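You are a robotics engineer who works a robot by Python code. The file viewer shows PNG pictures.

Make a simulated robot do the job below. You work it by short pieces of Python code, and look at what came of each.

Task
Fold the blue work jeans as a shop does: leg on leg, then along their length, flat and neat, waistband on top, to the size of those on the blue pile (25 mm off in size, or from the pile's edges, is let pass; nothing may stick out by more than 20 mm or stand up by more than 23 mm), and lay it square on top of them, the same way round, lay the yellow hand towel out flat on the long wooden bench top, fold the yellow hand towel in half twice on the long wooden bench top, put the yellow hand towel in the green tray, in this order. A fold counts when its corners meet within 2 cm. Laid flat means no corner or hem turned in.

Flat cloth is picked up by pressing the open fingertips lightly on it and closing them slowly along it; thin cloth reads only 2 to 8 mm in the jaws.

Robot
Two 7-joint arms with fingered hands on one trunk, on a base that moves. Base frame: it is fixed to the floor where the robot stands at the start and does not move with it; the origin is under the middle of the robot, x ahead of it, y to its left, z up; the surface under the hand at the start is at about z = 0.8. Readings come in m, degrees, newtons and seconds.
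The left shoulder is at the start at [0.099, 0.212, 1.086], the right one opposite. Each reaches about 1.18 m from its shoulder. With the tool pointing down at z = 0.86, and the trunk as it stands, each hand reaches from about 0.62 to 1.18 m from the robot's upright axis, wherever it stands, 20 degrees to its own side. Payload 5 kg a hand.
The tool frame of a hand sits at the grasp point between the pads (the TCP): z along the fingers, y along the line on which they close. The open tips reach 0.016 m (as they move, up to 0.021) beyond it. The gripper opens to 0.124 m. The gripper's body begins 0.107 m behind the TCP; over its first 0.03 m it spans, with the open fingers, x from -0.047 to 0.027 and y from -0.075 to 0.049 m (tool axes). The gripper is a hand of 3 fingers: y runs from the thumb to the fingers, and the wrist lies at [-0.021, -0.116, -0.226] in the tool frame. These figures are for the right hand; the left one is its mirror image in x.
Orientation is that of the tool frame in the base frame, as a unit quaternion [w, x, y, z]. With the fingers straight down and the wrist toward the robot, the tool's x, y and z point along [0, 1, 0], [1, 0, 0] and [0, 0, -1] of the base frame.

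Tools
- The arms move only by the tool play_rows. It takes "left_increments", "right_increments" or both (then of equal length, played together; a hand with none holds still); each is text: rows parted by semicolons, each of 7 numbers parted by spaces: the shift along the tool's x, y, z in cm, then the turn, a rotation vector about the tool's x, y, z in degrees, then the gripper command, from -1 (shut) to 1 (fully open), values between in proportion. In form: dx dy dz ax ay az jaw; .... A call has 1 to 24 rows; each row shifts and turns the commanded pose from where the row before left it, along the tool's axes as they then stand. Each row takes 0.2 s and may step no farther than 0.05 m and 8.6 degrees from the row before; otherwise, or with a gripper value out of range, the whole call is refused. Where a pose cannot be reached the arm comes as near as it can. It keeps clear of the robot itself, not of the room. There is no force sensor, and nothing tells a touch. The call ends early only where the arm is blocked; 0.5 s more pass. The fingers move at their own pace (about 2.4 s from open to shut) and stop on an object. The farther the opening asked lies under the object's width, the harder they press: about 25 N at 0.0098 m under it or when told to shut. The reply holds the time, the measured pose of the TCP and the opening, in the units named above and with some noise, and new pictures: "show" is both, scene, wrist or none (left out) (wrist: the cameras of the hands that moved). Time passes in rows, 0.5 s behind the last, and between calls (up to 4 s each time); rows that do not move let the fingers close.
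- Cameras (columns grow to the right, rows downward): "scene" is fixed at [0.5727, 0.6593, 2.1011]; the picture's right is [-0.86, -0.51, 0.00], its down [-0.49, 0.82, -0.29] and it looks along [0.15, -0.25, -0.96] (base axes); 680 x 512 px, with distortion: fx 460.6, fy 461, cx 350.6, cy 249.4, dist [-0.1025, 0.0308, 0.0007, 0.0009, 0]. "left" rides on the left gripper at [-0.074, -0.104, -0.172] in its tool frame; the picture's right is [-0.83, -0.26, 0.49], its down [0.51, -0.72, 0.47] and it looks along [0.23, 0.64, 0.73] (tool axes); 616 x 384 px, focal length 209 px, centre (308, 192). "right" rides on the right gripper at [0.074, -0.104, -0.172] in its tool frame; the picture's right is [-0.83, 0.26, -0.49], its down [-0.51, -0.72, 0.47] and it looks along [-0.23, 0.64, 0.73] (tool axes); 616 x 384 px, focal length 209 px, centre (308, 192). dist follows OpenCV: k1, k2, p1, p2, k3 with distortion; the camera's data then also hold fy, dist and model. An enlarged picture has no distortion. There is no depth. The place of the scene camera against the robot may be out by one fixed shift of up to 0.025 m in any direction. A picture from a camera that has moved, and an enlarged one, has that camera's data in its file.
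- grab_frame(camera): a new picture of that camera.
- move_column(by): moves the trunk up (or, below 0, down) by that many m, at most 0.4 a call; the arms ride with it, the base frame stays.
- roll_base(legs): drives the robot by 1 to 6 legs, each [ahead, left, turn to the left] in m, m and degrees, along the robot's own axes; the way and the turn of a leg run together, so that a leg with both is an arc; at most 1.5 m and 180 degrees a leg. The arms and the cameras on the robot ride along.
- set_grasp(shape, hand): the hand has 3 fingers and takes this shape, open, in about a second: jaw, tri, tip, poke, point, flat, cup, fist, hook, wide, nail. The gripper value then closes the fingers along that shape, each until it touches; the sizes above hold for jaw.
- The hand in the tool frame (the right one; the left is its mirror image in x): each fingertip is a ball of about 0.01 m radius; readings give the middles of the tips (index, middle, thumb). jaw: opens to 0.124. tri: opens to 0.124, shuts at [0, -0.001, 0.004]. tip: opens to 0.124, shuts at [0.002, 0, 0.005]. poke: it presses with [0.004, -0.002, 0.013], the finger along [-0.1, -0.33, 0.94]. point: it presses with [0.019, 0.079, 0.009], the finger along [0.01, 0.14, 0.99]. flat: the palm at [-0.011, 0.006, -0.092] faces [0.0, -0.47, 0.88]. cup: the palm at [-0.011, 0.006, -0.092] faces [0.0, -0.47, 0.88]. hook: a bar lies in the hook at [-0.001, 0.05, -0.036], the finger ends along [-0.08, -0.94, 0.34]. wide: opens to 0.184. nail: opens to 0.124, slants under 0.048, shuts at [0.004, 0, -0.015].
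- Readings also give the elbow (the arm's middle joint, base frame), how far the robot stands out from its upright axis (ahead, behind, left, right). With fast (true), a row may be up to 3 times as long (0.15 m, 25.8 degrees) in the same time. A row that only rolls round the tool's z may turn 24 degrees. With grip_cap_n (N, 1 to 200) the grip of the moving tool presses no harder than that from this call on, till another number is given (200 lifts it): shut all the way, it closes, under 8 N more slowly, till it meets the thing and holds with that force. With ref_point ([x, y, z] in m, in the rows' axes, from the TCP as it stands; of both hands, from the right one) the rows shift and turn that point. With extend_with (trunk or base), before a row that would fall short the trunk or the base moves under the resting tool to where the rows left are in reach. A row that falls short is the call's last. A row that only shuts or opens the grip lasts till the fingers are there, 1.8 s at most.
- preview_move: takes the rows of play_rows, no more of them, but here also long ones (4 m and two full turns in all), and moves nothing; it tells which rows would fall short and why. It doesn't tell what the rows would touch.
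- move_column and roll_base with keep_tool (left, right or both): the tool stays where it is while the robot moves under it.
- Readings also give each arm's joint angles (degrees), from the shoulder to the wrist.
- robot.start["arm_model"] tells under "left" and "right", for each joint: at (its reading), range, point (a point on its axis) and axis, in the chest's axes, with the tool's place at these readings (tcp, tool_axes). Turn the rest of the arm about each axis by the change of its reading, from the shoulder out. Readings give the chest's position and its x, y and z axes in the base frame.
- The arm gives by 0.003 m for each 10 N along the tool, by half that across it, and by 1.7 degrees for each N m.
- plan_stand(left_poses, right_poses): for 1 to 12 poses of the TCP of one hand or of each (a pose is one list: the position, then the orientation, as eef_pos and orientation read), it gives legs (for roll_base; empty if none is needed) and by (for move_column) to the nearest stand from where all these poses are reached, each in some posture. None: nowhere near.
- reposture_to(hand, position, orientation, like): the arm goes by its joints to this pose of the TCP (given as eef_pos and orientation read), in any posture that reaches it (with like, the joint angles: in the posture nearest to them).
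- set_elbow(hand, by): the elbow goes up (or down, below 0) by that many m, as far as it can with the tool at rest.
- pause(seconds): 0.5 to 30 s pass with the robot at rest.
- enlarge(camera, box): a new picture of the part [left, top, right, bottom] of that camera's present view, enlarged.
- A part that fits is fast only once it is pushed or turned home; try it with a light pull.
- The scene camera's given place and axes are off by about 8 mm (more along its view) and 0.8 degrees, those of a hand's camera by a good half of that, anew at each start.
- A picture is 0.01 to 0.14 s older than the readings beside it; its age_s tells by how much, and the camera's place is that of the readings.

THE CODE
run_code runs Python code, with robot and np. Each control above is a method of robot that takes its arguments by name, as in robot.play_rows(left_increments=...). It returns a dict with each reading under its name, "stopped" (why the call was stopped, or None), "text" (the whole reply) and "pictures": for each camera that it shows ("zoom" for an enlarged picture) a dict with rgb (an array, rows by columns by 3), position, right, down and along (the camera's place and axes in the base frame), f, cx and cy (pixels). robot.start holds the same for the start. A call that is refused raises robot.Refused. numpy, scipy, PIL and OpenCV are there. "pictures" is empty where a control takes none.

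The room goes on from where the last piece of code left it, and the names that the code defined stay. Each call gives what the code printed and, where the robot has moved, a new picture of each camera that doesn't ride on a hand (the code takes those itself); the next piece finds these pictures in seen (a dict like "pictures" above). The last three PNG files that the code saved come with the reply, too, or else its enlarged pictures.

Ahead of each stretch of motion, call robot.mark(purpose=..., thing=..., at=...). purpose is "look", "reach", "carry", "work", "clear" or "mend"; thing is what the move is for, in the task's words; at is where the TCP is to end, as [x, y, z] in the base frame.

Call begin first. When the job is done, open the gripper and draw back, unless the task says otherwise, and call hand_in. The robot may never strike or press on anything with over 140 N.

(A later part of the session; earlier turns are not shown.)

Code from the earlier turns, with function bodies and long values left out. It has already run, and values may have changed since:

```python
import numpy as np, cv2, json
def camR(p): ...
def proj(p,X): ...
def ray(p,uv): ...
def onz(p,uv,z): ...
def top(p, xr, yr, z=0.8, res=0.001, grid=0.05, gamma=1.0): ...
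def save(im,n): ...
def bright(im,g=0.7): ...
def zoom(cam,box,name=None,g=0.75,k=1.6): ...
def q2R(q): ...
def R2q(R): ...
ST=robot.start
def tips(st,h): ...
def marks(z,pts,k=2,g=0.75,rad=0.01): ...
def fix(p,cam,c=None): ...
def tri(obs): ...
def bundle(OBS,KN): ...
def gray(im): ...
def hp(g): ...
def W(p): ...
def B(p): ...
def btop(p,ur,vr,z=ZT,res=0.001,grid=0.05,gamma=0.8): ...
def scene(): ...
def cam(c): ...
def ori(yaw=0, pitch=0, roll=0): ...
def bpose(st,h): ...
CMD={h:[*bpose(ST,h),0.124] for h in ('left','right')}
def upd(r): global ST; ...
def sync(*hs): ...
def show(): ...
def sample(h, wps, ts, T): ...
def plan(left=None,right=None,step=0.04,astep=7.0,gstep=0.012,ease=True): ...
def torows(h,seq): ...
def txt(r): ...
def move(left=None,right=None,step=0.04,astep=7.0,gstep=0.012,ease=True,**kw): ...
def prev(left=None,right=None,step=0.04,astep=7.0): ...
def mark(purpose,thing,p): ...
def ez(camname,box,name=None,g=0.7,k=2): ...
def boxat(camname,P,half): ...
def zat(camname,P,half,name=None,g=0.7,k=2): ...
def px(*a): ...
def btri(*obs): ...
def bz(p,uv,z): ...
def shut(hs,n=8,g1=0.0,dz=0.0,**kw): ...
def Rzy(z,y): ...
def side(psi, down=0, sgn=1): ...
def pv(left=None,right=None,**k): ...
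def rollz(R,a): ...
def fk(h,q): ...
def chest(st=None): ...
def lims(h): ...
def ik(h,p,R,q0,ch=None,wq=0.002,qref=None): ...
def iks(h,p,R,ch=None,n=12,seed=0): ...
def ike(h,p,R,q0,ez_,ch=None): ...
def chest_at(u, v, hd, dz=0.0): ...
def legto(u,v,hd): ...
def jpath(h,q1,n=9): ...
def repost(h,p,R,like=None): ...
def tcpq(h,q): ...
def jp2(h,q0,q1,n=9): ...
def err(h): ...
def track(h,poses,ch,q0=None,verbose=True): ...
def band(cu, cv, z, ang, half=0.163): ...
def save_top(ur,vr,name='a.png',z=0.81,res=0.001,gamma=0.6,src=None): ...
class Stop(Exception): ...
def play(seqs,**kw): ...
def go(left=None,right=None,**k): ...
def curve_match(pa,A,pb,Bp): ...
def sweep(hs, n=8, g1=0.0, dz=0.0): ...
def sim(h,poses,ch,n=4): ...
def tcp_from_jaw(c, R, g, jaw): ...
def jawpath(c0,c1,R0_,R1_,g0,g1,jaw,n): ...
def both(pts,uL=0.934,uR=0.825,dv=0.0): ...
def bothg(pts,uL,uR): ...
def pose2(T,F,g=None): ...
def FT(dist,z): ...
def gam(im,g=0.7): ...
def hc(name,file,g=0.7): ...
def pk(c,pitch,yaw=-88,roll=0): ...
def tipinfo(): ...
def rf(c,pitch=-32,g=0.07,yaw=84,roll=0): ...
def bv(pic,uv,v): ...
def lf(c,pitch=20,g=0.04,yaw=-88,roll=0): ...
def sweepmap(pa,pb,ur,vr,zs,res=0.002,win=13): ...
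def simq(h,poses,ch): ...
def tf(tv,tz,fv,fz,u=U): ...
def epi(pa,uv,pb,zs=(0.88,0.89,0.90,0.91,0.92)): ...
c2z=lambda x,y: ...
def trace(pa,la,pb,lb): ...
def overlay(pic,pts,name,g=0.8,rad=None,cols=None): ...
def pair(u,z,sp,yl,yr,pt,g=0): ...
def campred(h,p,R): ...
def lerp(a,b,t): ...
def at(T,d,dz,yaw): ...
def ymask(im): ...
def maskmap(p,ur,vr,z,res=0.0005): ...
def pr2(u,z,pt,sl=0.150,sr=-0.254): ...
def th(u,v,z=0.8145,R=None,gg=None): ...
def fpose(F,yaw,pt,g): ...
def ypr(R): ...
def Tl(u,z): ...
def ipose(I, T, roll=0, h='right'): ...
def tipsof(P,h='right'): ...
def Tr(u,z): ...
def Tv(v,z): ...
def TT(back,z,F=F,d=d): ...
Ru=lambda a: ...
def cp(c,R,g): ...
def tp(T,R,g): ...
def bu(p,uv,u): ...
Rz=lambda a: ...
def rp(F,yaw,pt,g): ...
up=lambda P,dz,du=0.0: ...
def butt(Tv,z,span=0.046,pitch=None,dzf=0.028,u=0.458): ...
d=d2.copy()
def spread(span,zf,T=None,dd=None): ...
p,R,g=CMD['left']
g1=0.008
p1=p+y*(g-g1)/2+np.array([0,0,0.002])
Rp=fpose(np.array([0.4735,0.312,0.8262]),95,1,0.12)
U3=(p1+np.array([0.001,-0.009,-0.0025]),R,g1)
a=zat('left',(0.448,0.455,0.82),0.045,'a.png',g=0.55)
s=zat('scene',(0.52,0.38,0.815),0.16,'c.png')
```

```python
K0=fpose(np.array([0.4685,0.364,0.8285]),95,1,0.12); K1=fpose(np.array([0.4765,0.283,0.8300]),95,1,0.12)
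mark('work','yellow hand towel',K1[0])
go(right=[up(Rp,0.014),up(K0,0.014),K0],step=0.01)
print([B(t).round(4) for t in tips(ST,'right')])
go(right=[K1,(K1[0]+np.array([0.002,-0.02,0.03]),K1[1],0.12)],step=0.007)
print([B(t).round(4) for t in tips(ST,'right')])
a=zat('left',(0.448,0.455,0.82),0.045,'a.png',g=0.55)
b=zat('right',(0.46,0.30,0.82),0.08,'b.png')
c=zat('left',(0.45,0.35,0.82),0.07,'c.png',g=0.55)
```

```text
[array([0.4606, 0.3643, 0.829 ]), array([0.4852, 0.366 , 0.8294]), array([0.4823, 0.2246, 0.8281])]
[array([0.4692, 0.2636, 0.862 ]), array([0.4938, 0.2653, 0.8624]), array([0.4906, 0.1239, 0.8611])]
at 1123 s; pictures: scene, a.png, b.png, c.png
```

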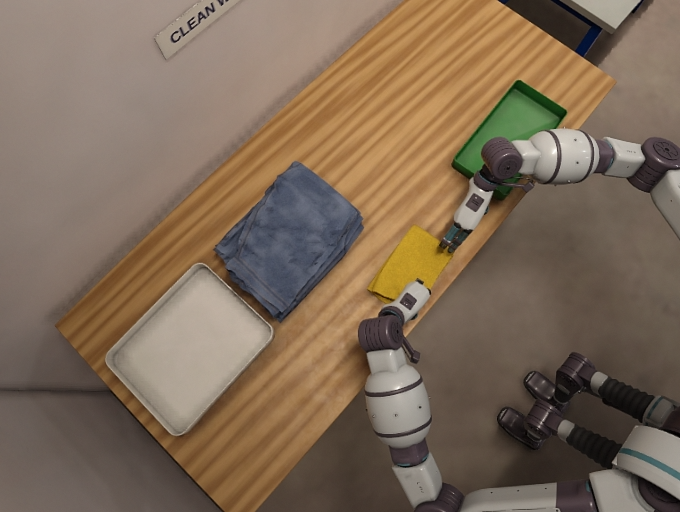

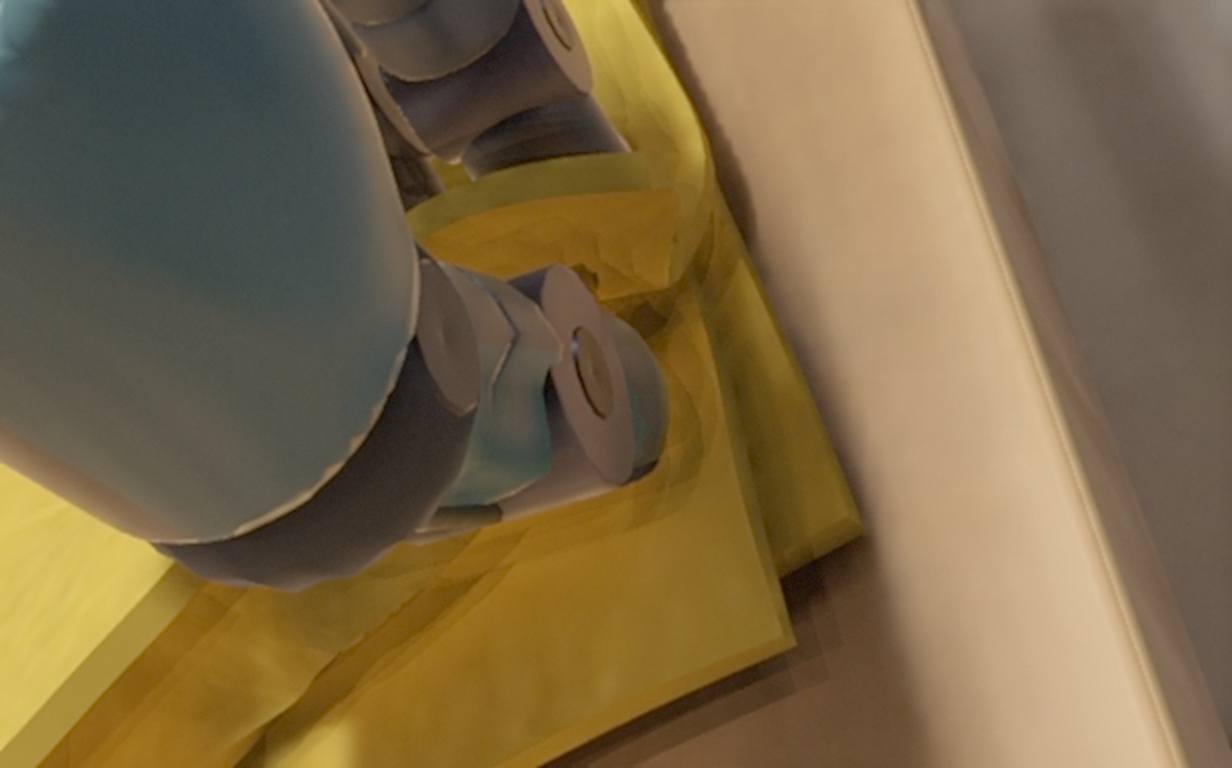

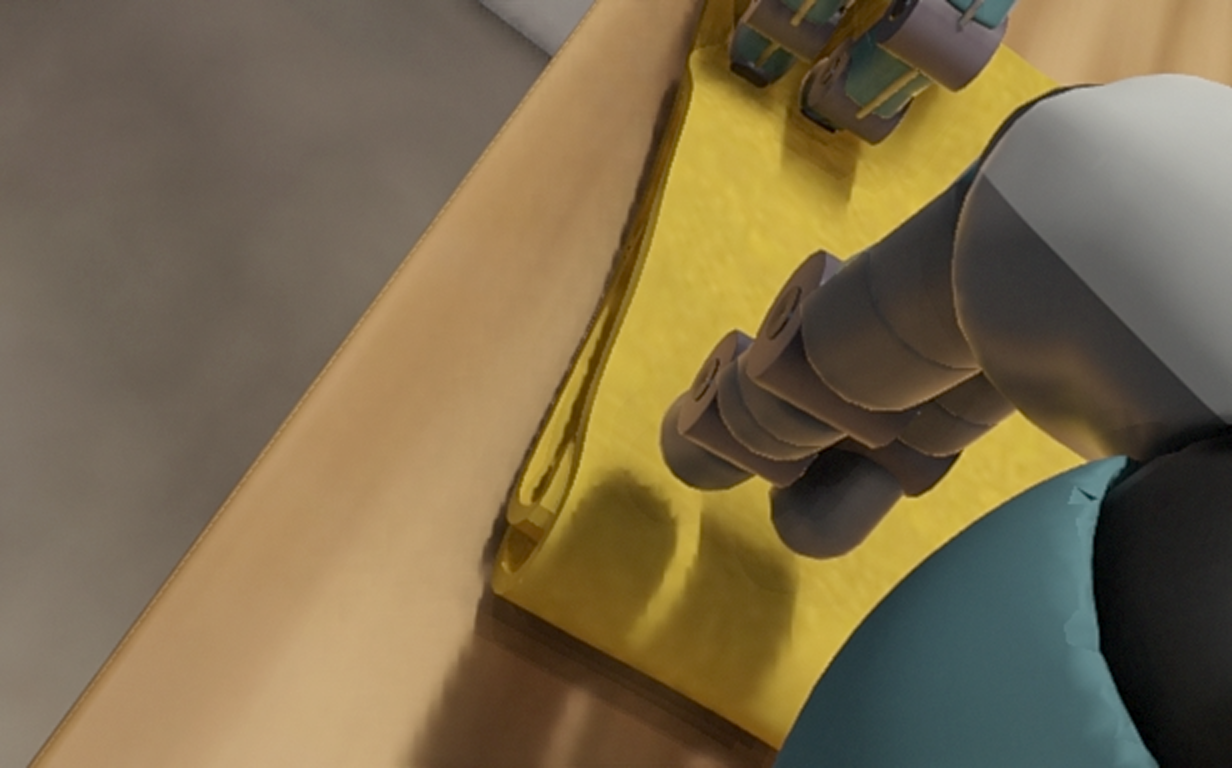

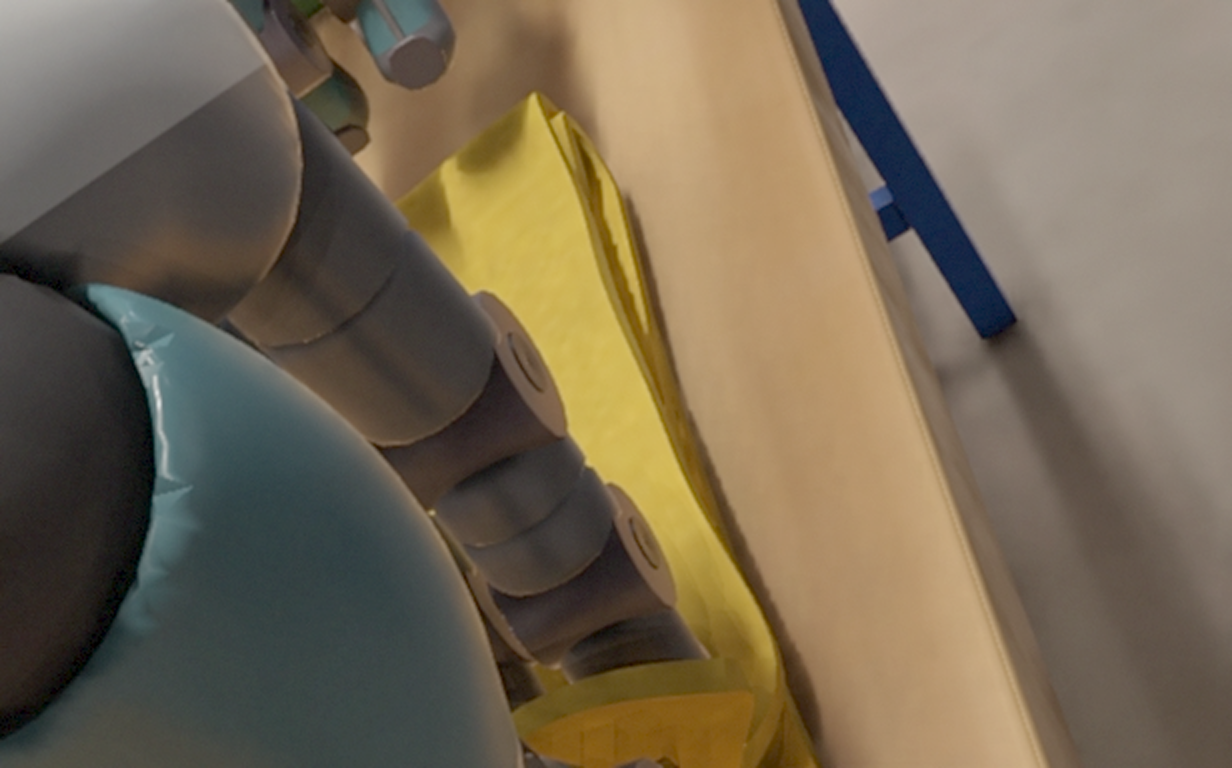

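```python
U4=(U3[0]+np.array([0.004,-0.003,0.023]),U3[1],U3[2])
mark('work','yellow hand towel',U4[0])
go(left=[U4],step=0.006)
tp=[B(t) for t in tips(ST,'left')]; print([t.round(4) for t in tp],ST['left_opening'])
a=zat('left',(0.448,0.455,0.83),0.045,'a.png',g=0.55)
p,R,g=CMD['left']; y=R[:,1]; g2=0.062
U5=(p-y*(g2-g)/2+np.array([0,0,0.004]),R,g2)
mark('clear','yellow hand towel',U5[0])
go(left=[U5],step=0.01,gstep=0.012)
print([B(t).round(4) for t in tips(ST,'left')],ST['left_opening'])
b=zat('left',(0.445,0.47,0.82),0.04,'b.png',g=0.55)
c=zat('left',(0.52,0.47,0.82),0.075,'c.png')
```

```text
[array([0.4543, 0.428 , 0.8487]), array([0.4773, 0.4301, 0.8484]), array([0.4591, 0.4559, 0.8449])] 0.0052
[array([0.4533, 0.4369, 0.8509]), array([0.476 , 0.4383, 0.853 ]), array([0.4539, 0.5024, 0.8428])] 0.0432
at 1126 s; pictures: scene, a.png, b.png, c.png
```

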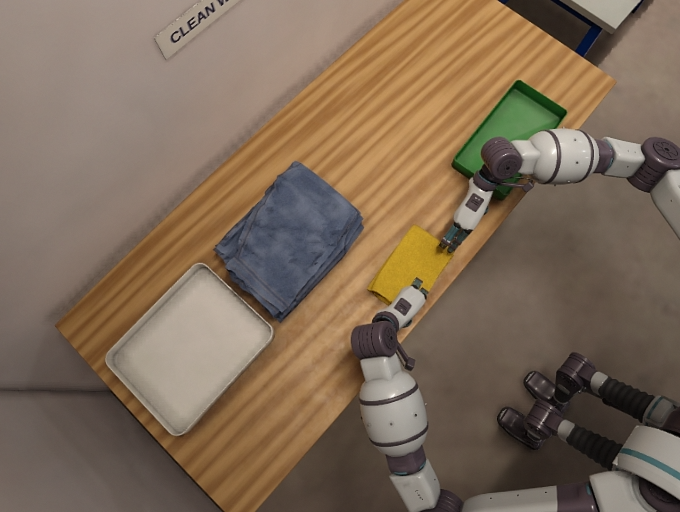

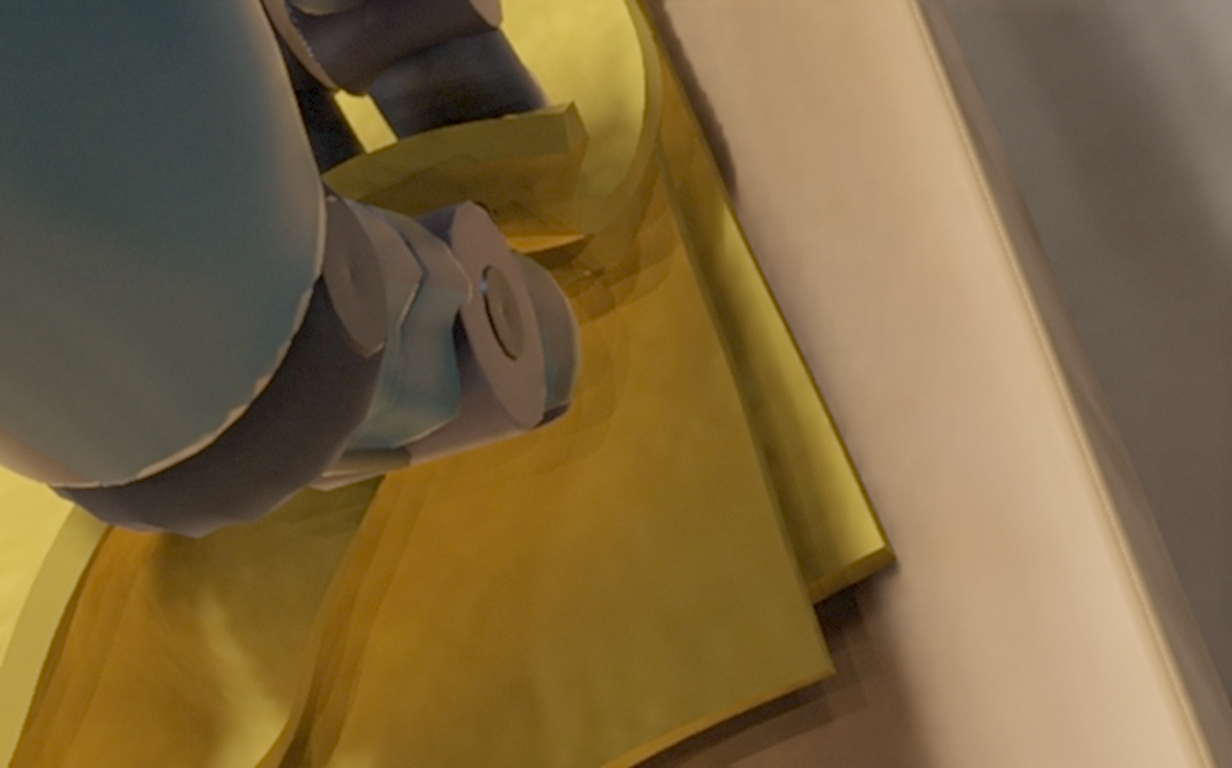

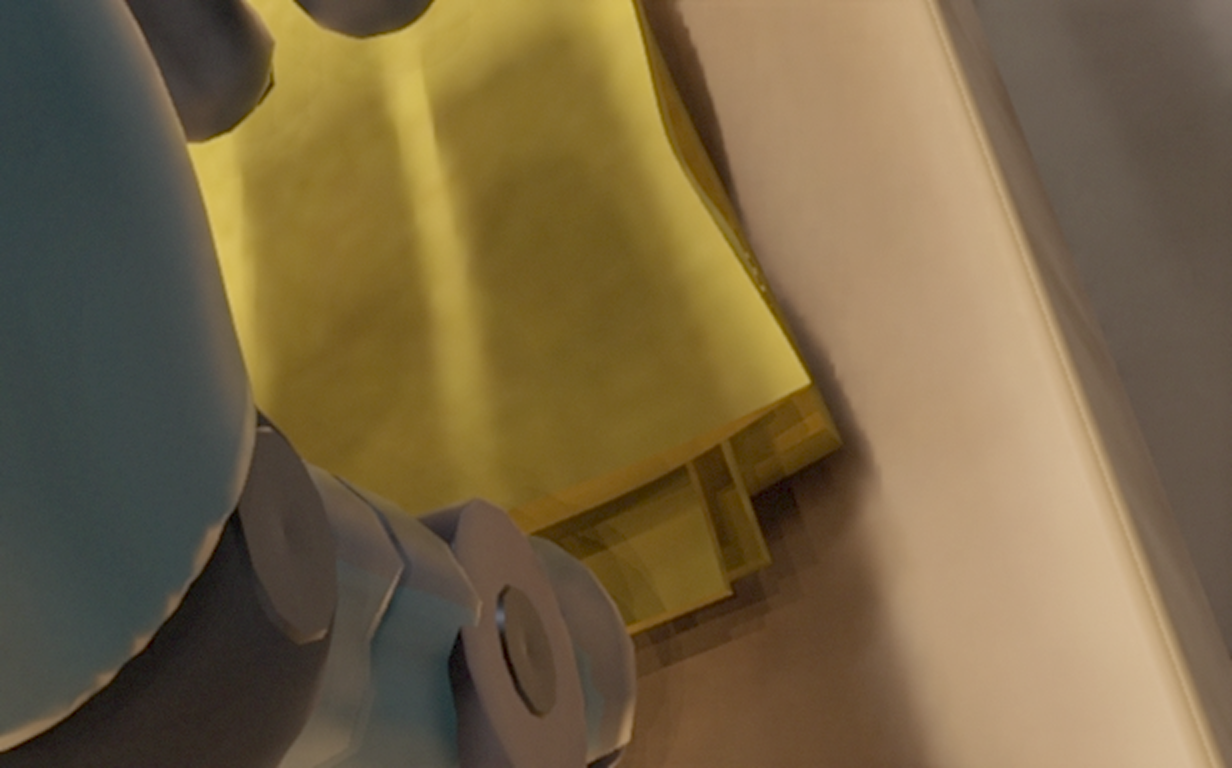

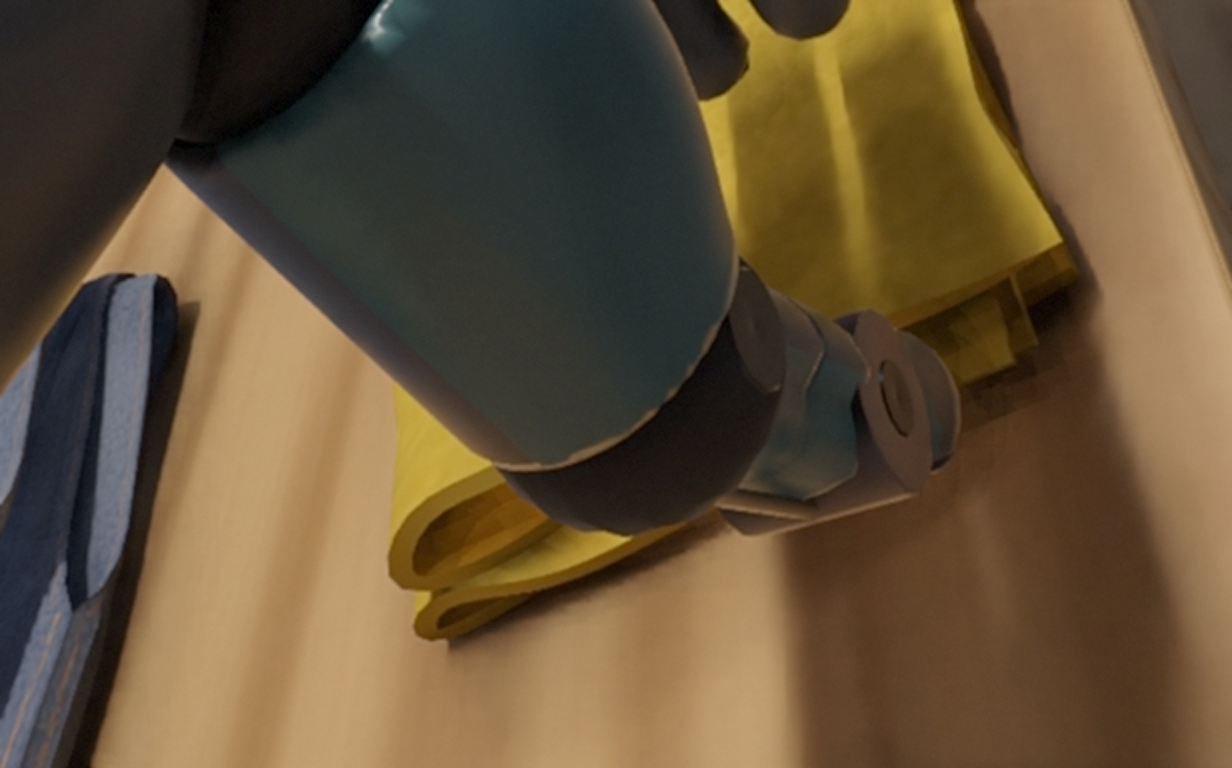

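```python
b=zat('left',(0.44,0.475,0.815),0.025,'a.png',g=0.55)
r=zat('right',(0.44,0.465,0.82),0.045,'b.png')
s=zat('scene',(0.52,0.38,0.815),0.16,'c.png')
print(B(b['position']))
```

```text
[0.3712 0.5952 0.9987]
at 1126 s; pictures: a.png, b.png, c.png
```

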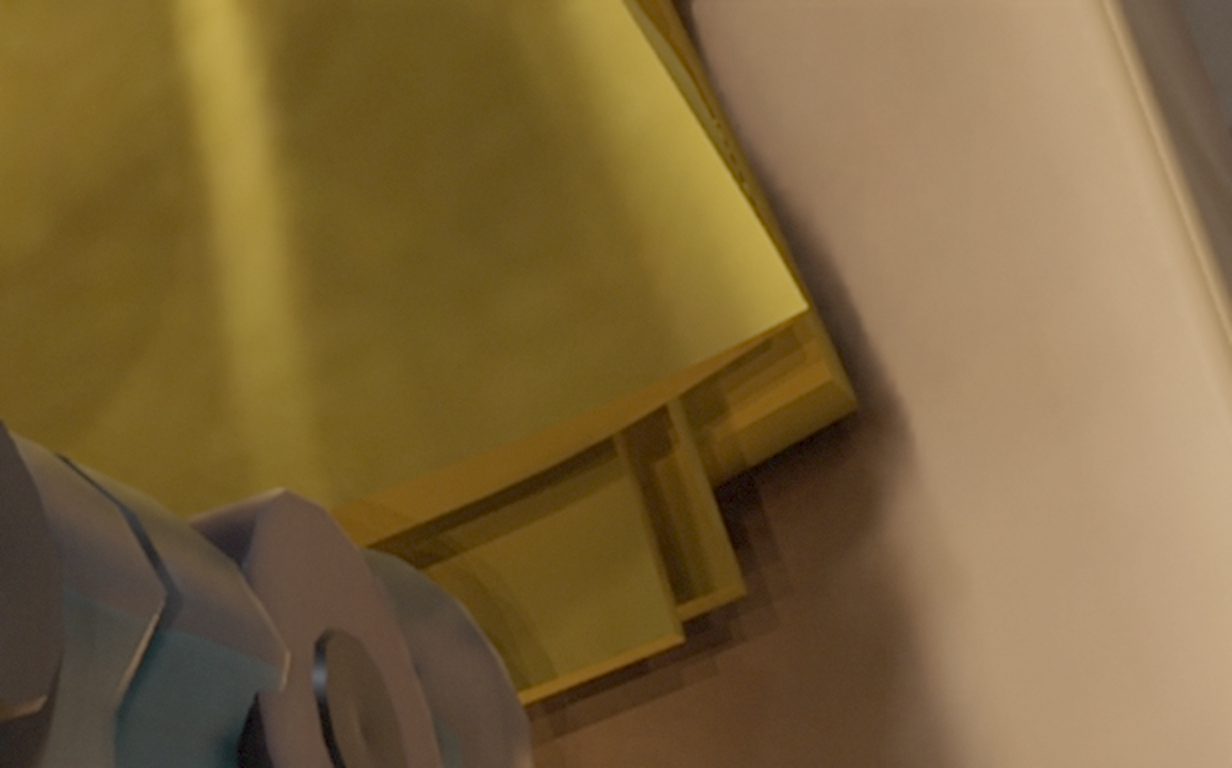

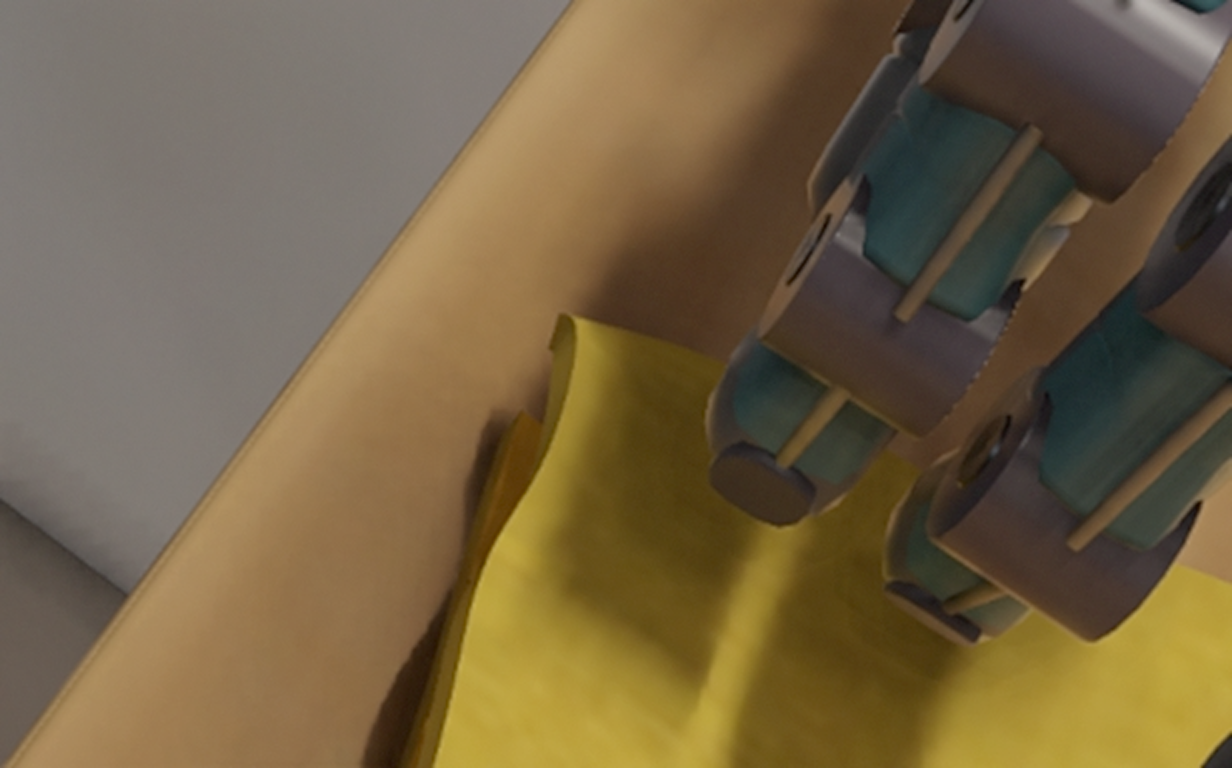

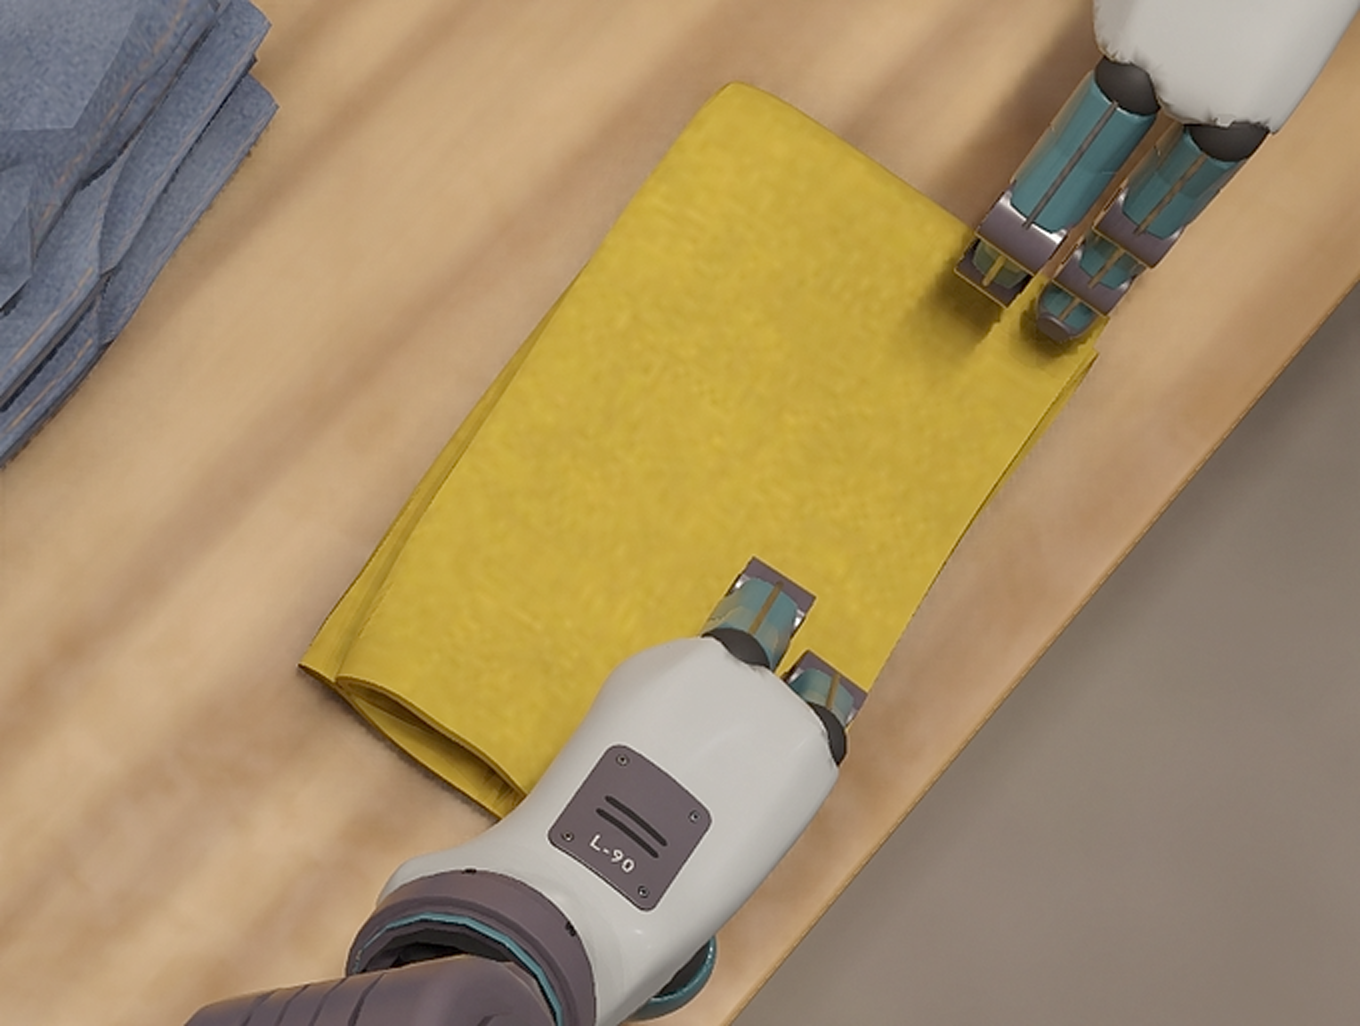

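```python
print('L4',btri((b,(808,308)),(r,(562,313))))
print('L1',btri((b,(838,378)),(r,(524,411))))
for n,uv,zs in [('L1',(858,408),(0.801,)),('L2',(747,594),(0.803,0.8055)),('L3',(684,640),(0.807,0.810))]:
    print(n,[bz(b,uv,z).round(4) for z in zs])
print('far top',btri((c,(388,568)),(s,(333,684))),'bot',btri((c,(414,622)),(s,(299,665))))
```

```text
L4 (array([0.4277, 0.4756, 0.8165]), [array([-23.,   8.]), array([-12.,  -5.])])
L1 (array([0.4309, 0.4734, 0.8044]), [array([-24.,   9.]), array([-13.,  -5.])])
L1 [array([0.4294, 0.474 , 0.801 ])]
L2 [array([0.4393, 0.4847, 0.803 ]), array([0.4384, 0.4861, 0.8055])]
L3 [array([0.4427, 0.4884, 0.807 ]), array([0.4416, 0.49  , 0.81  ])]
far top (array([0.5653, 0.4955, 0.8312]), [array([-2.,  8.]), array([ 4., -2.])]) bot (array([0.5798, 0.4949, 0.8097]), [array([-0.,  2.]), array([ 1., -1.])])
at 1126 s; pictures: none, as the robot has not moved
```

```python
F=np.array([0.4555,0.4505,0.8262])
E1=pose2(TT(0.062,0.8140,F,d),F); E2=pose2(TT(0.054,0.8128,F,d),F); E3=pose2(TT(0.044,0.8140,F,d),F); E4=pose2(TT(0.038,0.8185,F,d),F)
Rp=fpose(np.array([0.4725,0.312,0.8250]),95,1,0.12)
mark('reach','yellow hand towel',E4[0])
go(left=[up(E1,0.018),E1],right=[up(Rp,0.022),Rp],step=0.008)
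go(left=[E2,E3,E4],step=0.003,gstep=0.004,astep=2)
print([B(t).round(4) for t in tips(ST,'left')],ST['left_opening'],[B(t).round(4) for t in tips(ST,'right')])
a=zat('left',(0.445,0.47,0.818),0.03,'a.png',g=0.55)
s=zat('scene',(0.52,0.38,0.815),0.16,'c.png')
```

```text
[array([0.4455, 0.4549, 0.8278]), array([0.4689, 0.4544, 0.8264]), array([0.4497, 0.4802, 0.8226])] 0.0169 [array([0.4663, 0.3139, 0.8253]), array([0.489 , 0.3165, 0.8244]), array([0.4871, 0.1738, 0.8238])]
at 1131 s; pictures: scene, a.png, c.png
```

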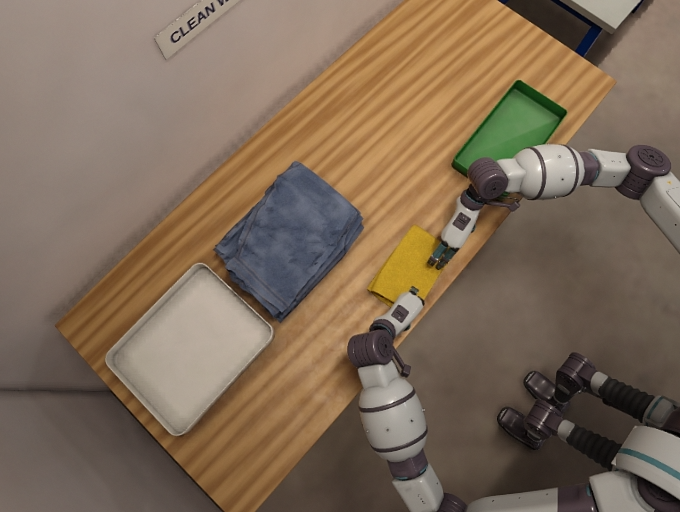

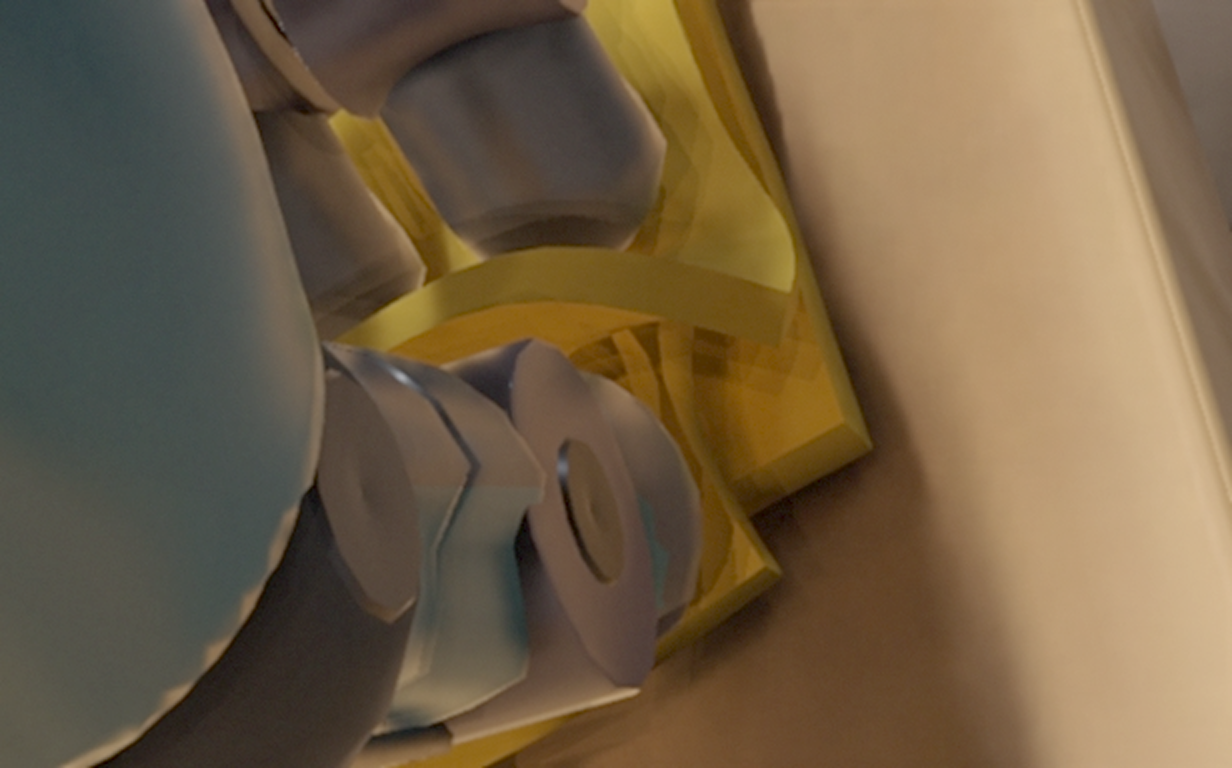

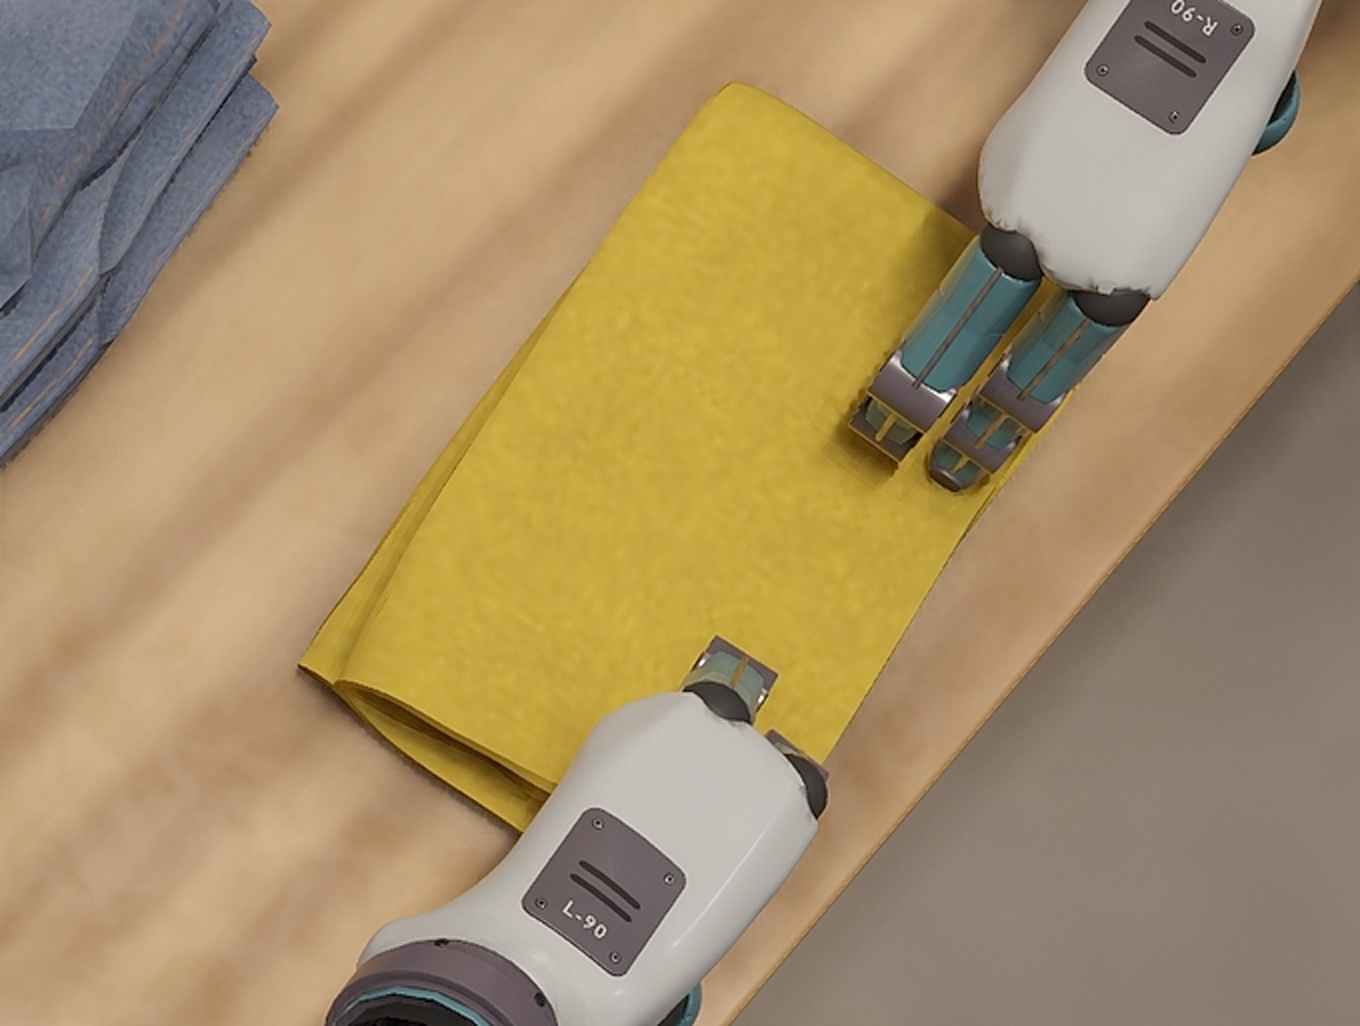

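```python
Ls=bz(a,(872,448),0.801); print('L1',Ls.round(4))
sweep({'left':1},n=3,g1=0,dz=0.002)
p1,R,g=CMD['left']
play({'left':[(p1,R,0.0)]*2})
print([B(t).round(4) for t in tips(ST,'left')],ST['left_opening'])
V1=(p1+np.array([0,-0.004,0.016]),R,0.0)
mark('work','yellow hand towel',V1[0])
go(left=[V1],step=0.005)
print([B(t).round(4) for t in tips(ST,'left')],ST['left_opening'])
a=zat('left',(0.445,0.465,0.82),0.035,'a.png',g=0.55)
b=zat('right',(0.445,0.42,0.82),0.06,'b.png')
```

```text
L1 [0.4321 0.4704 0.801 ]
[array([0.4453, 0.4488, 0.8293]), array([0.4695, 0.4537, 0.8304]), array([0.4511, 0.4702, 0.8262])] 0.0067
[array([0.4463, 0.4429, 0.8443]), array([0.4705, 0.4478, 0.8454]), array([0.4522, 0.4643, 0.8412])] 0.0065
at 1135 s; pictures: scene, a.png, b.png
```

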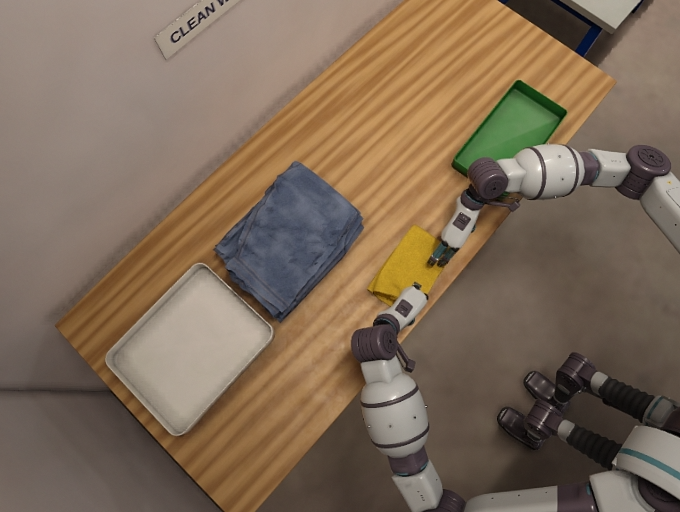

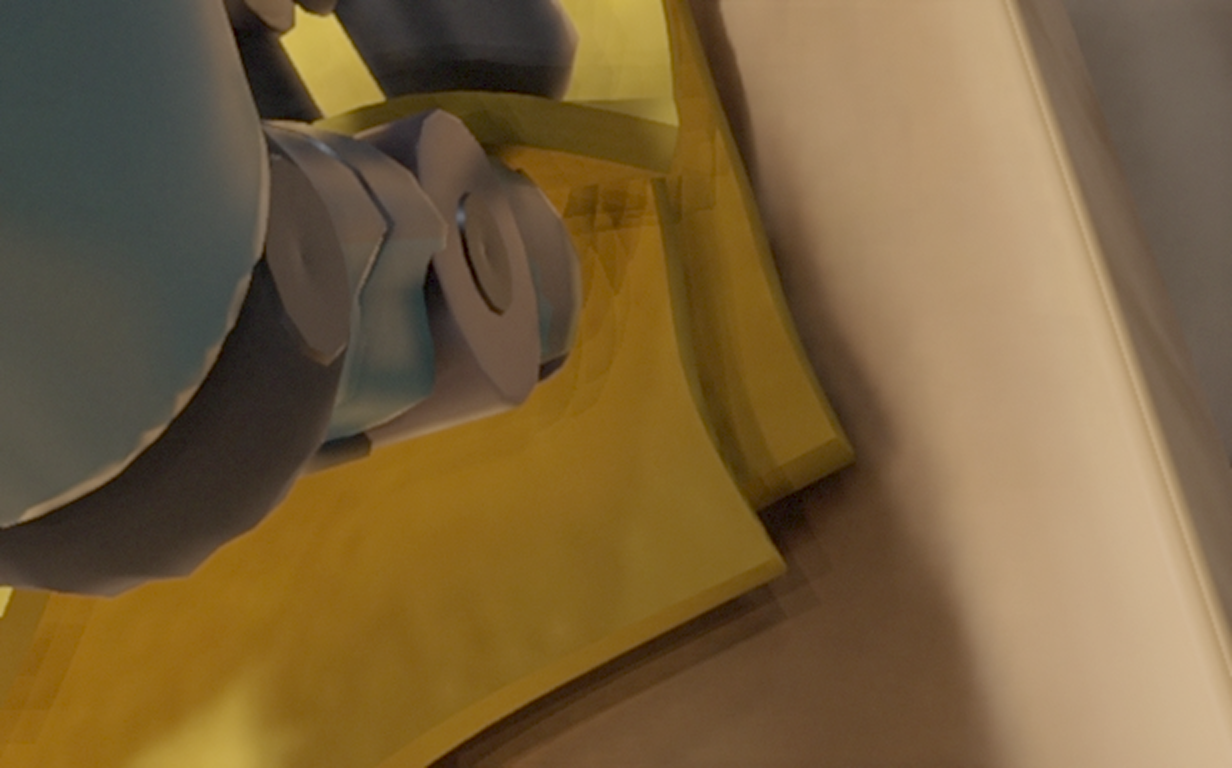

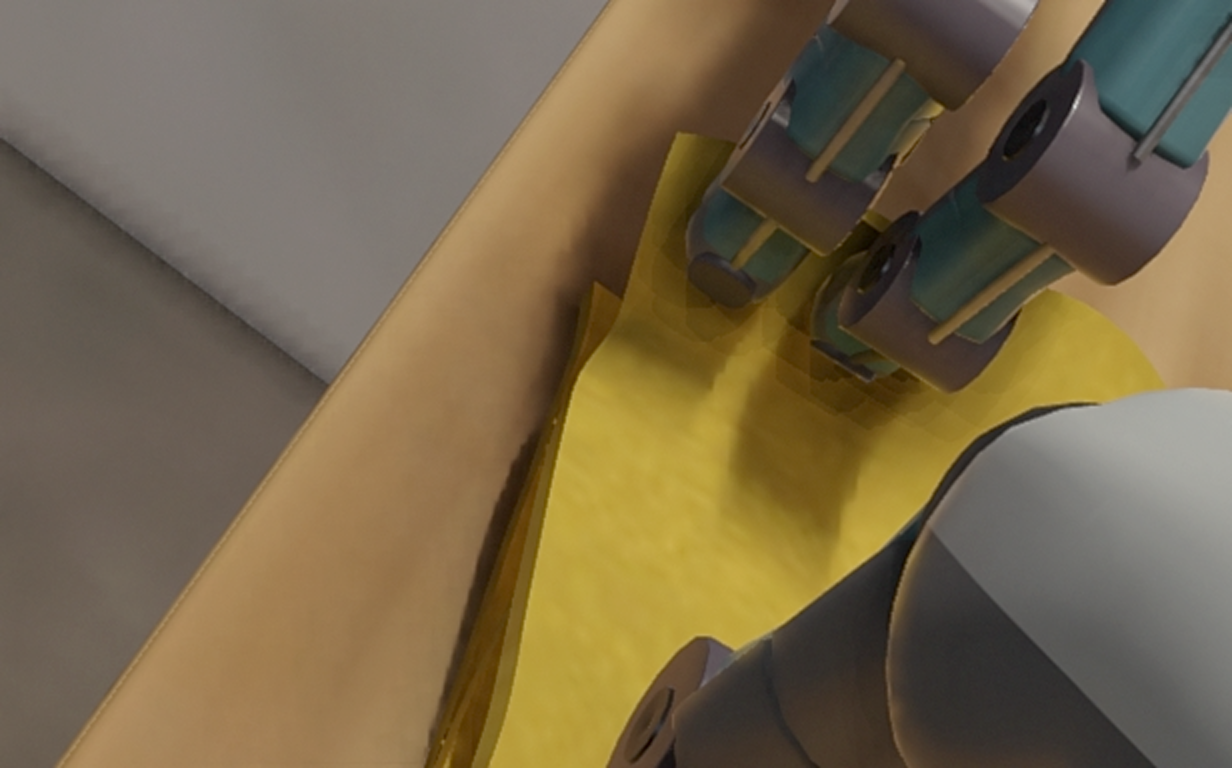

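```python
print('L1',bz(a,(857,460),0.801).round(4),'L2',bz(a,(787,570),0.8055).round(4))
V2=(p1+np.array([0.0,-0.012,-0.0035]),R,0.0)
mark('work','yellow hand towel',V2[0])
go(left=[(p1+np.array([0.0,-0.012,0.008]),R,0.0),V2],step=0.004)
print([B(t).round(4) for t in tips(ST,'left')],ST['left_opening'])
a=zat('left',(0.445,0.455,0.82),0.04,'a.png',g=0.55)
b=zat('right',(0.445,0.39,0.82),0.06,'b.png')
c=zat('left',(0.45,0.37,0.82),0.06,'c.png',g=0.55)
```

```text
L1 [0.4311 0.4681 0.801 ] L2 [0.4382 0.4791 0.8055]
[array([0.4458, 0.4375, 0.8246]), array([0.4705, 0.4418, 0.826 ]), array([0.4524, 0.4587, 0.8217])] 0.0028
at 1137 s; pictures: scene, a.png, b.png, c.png
```

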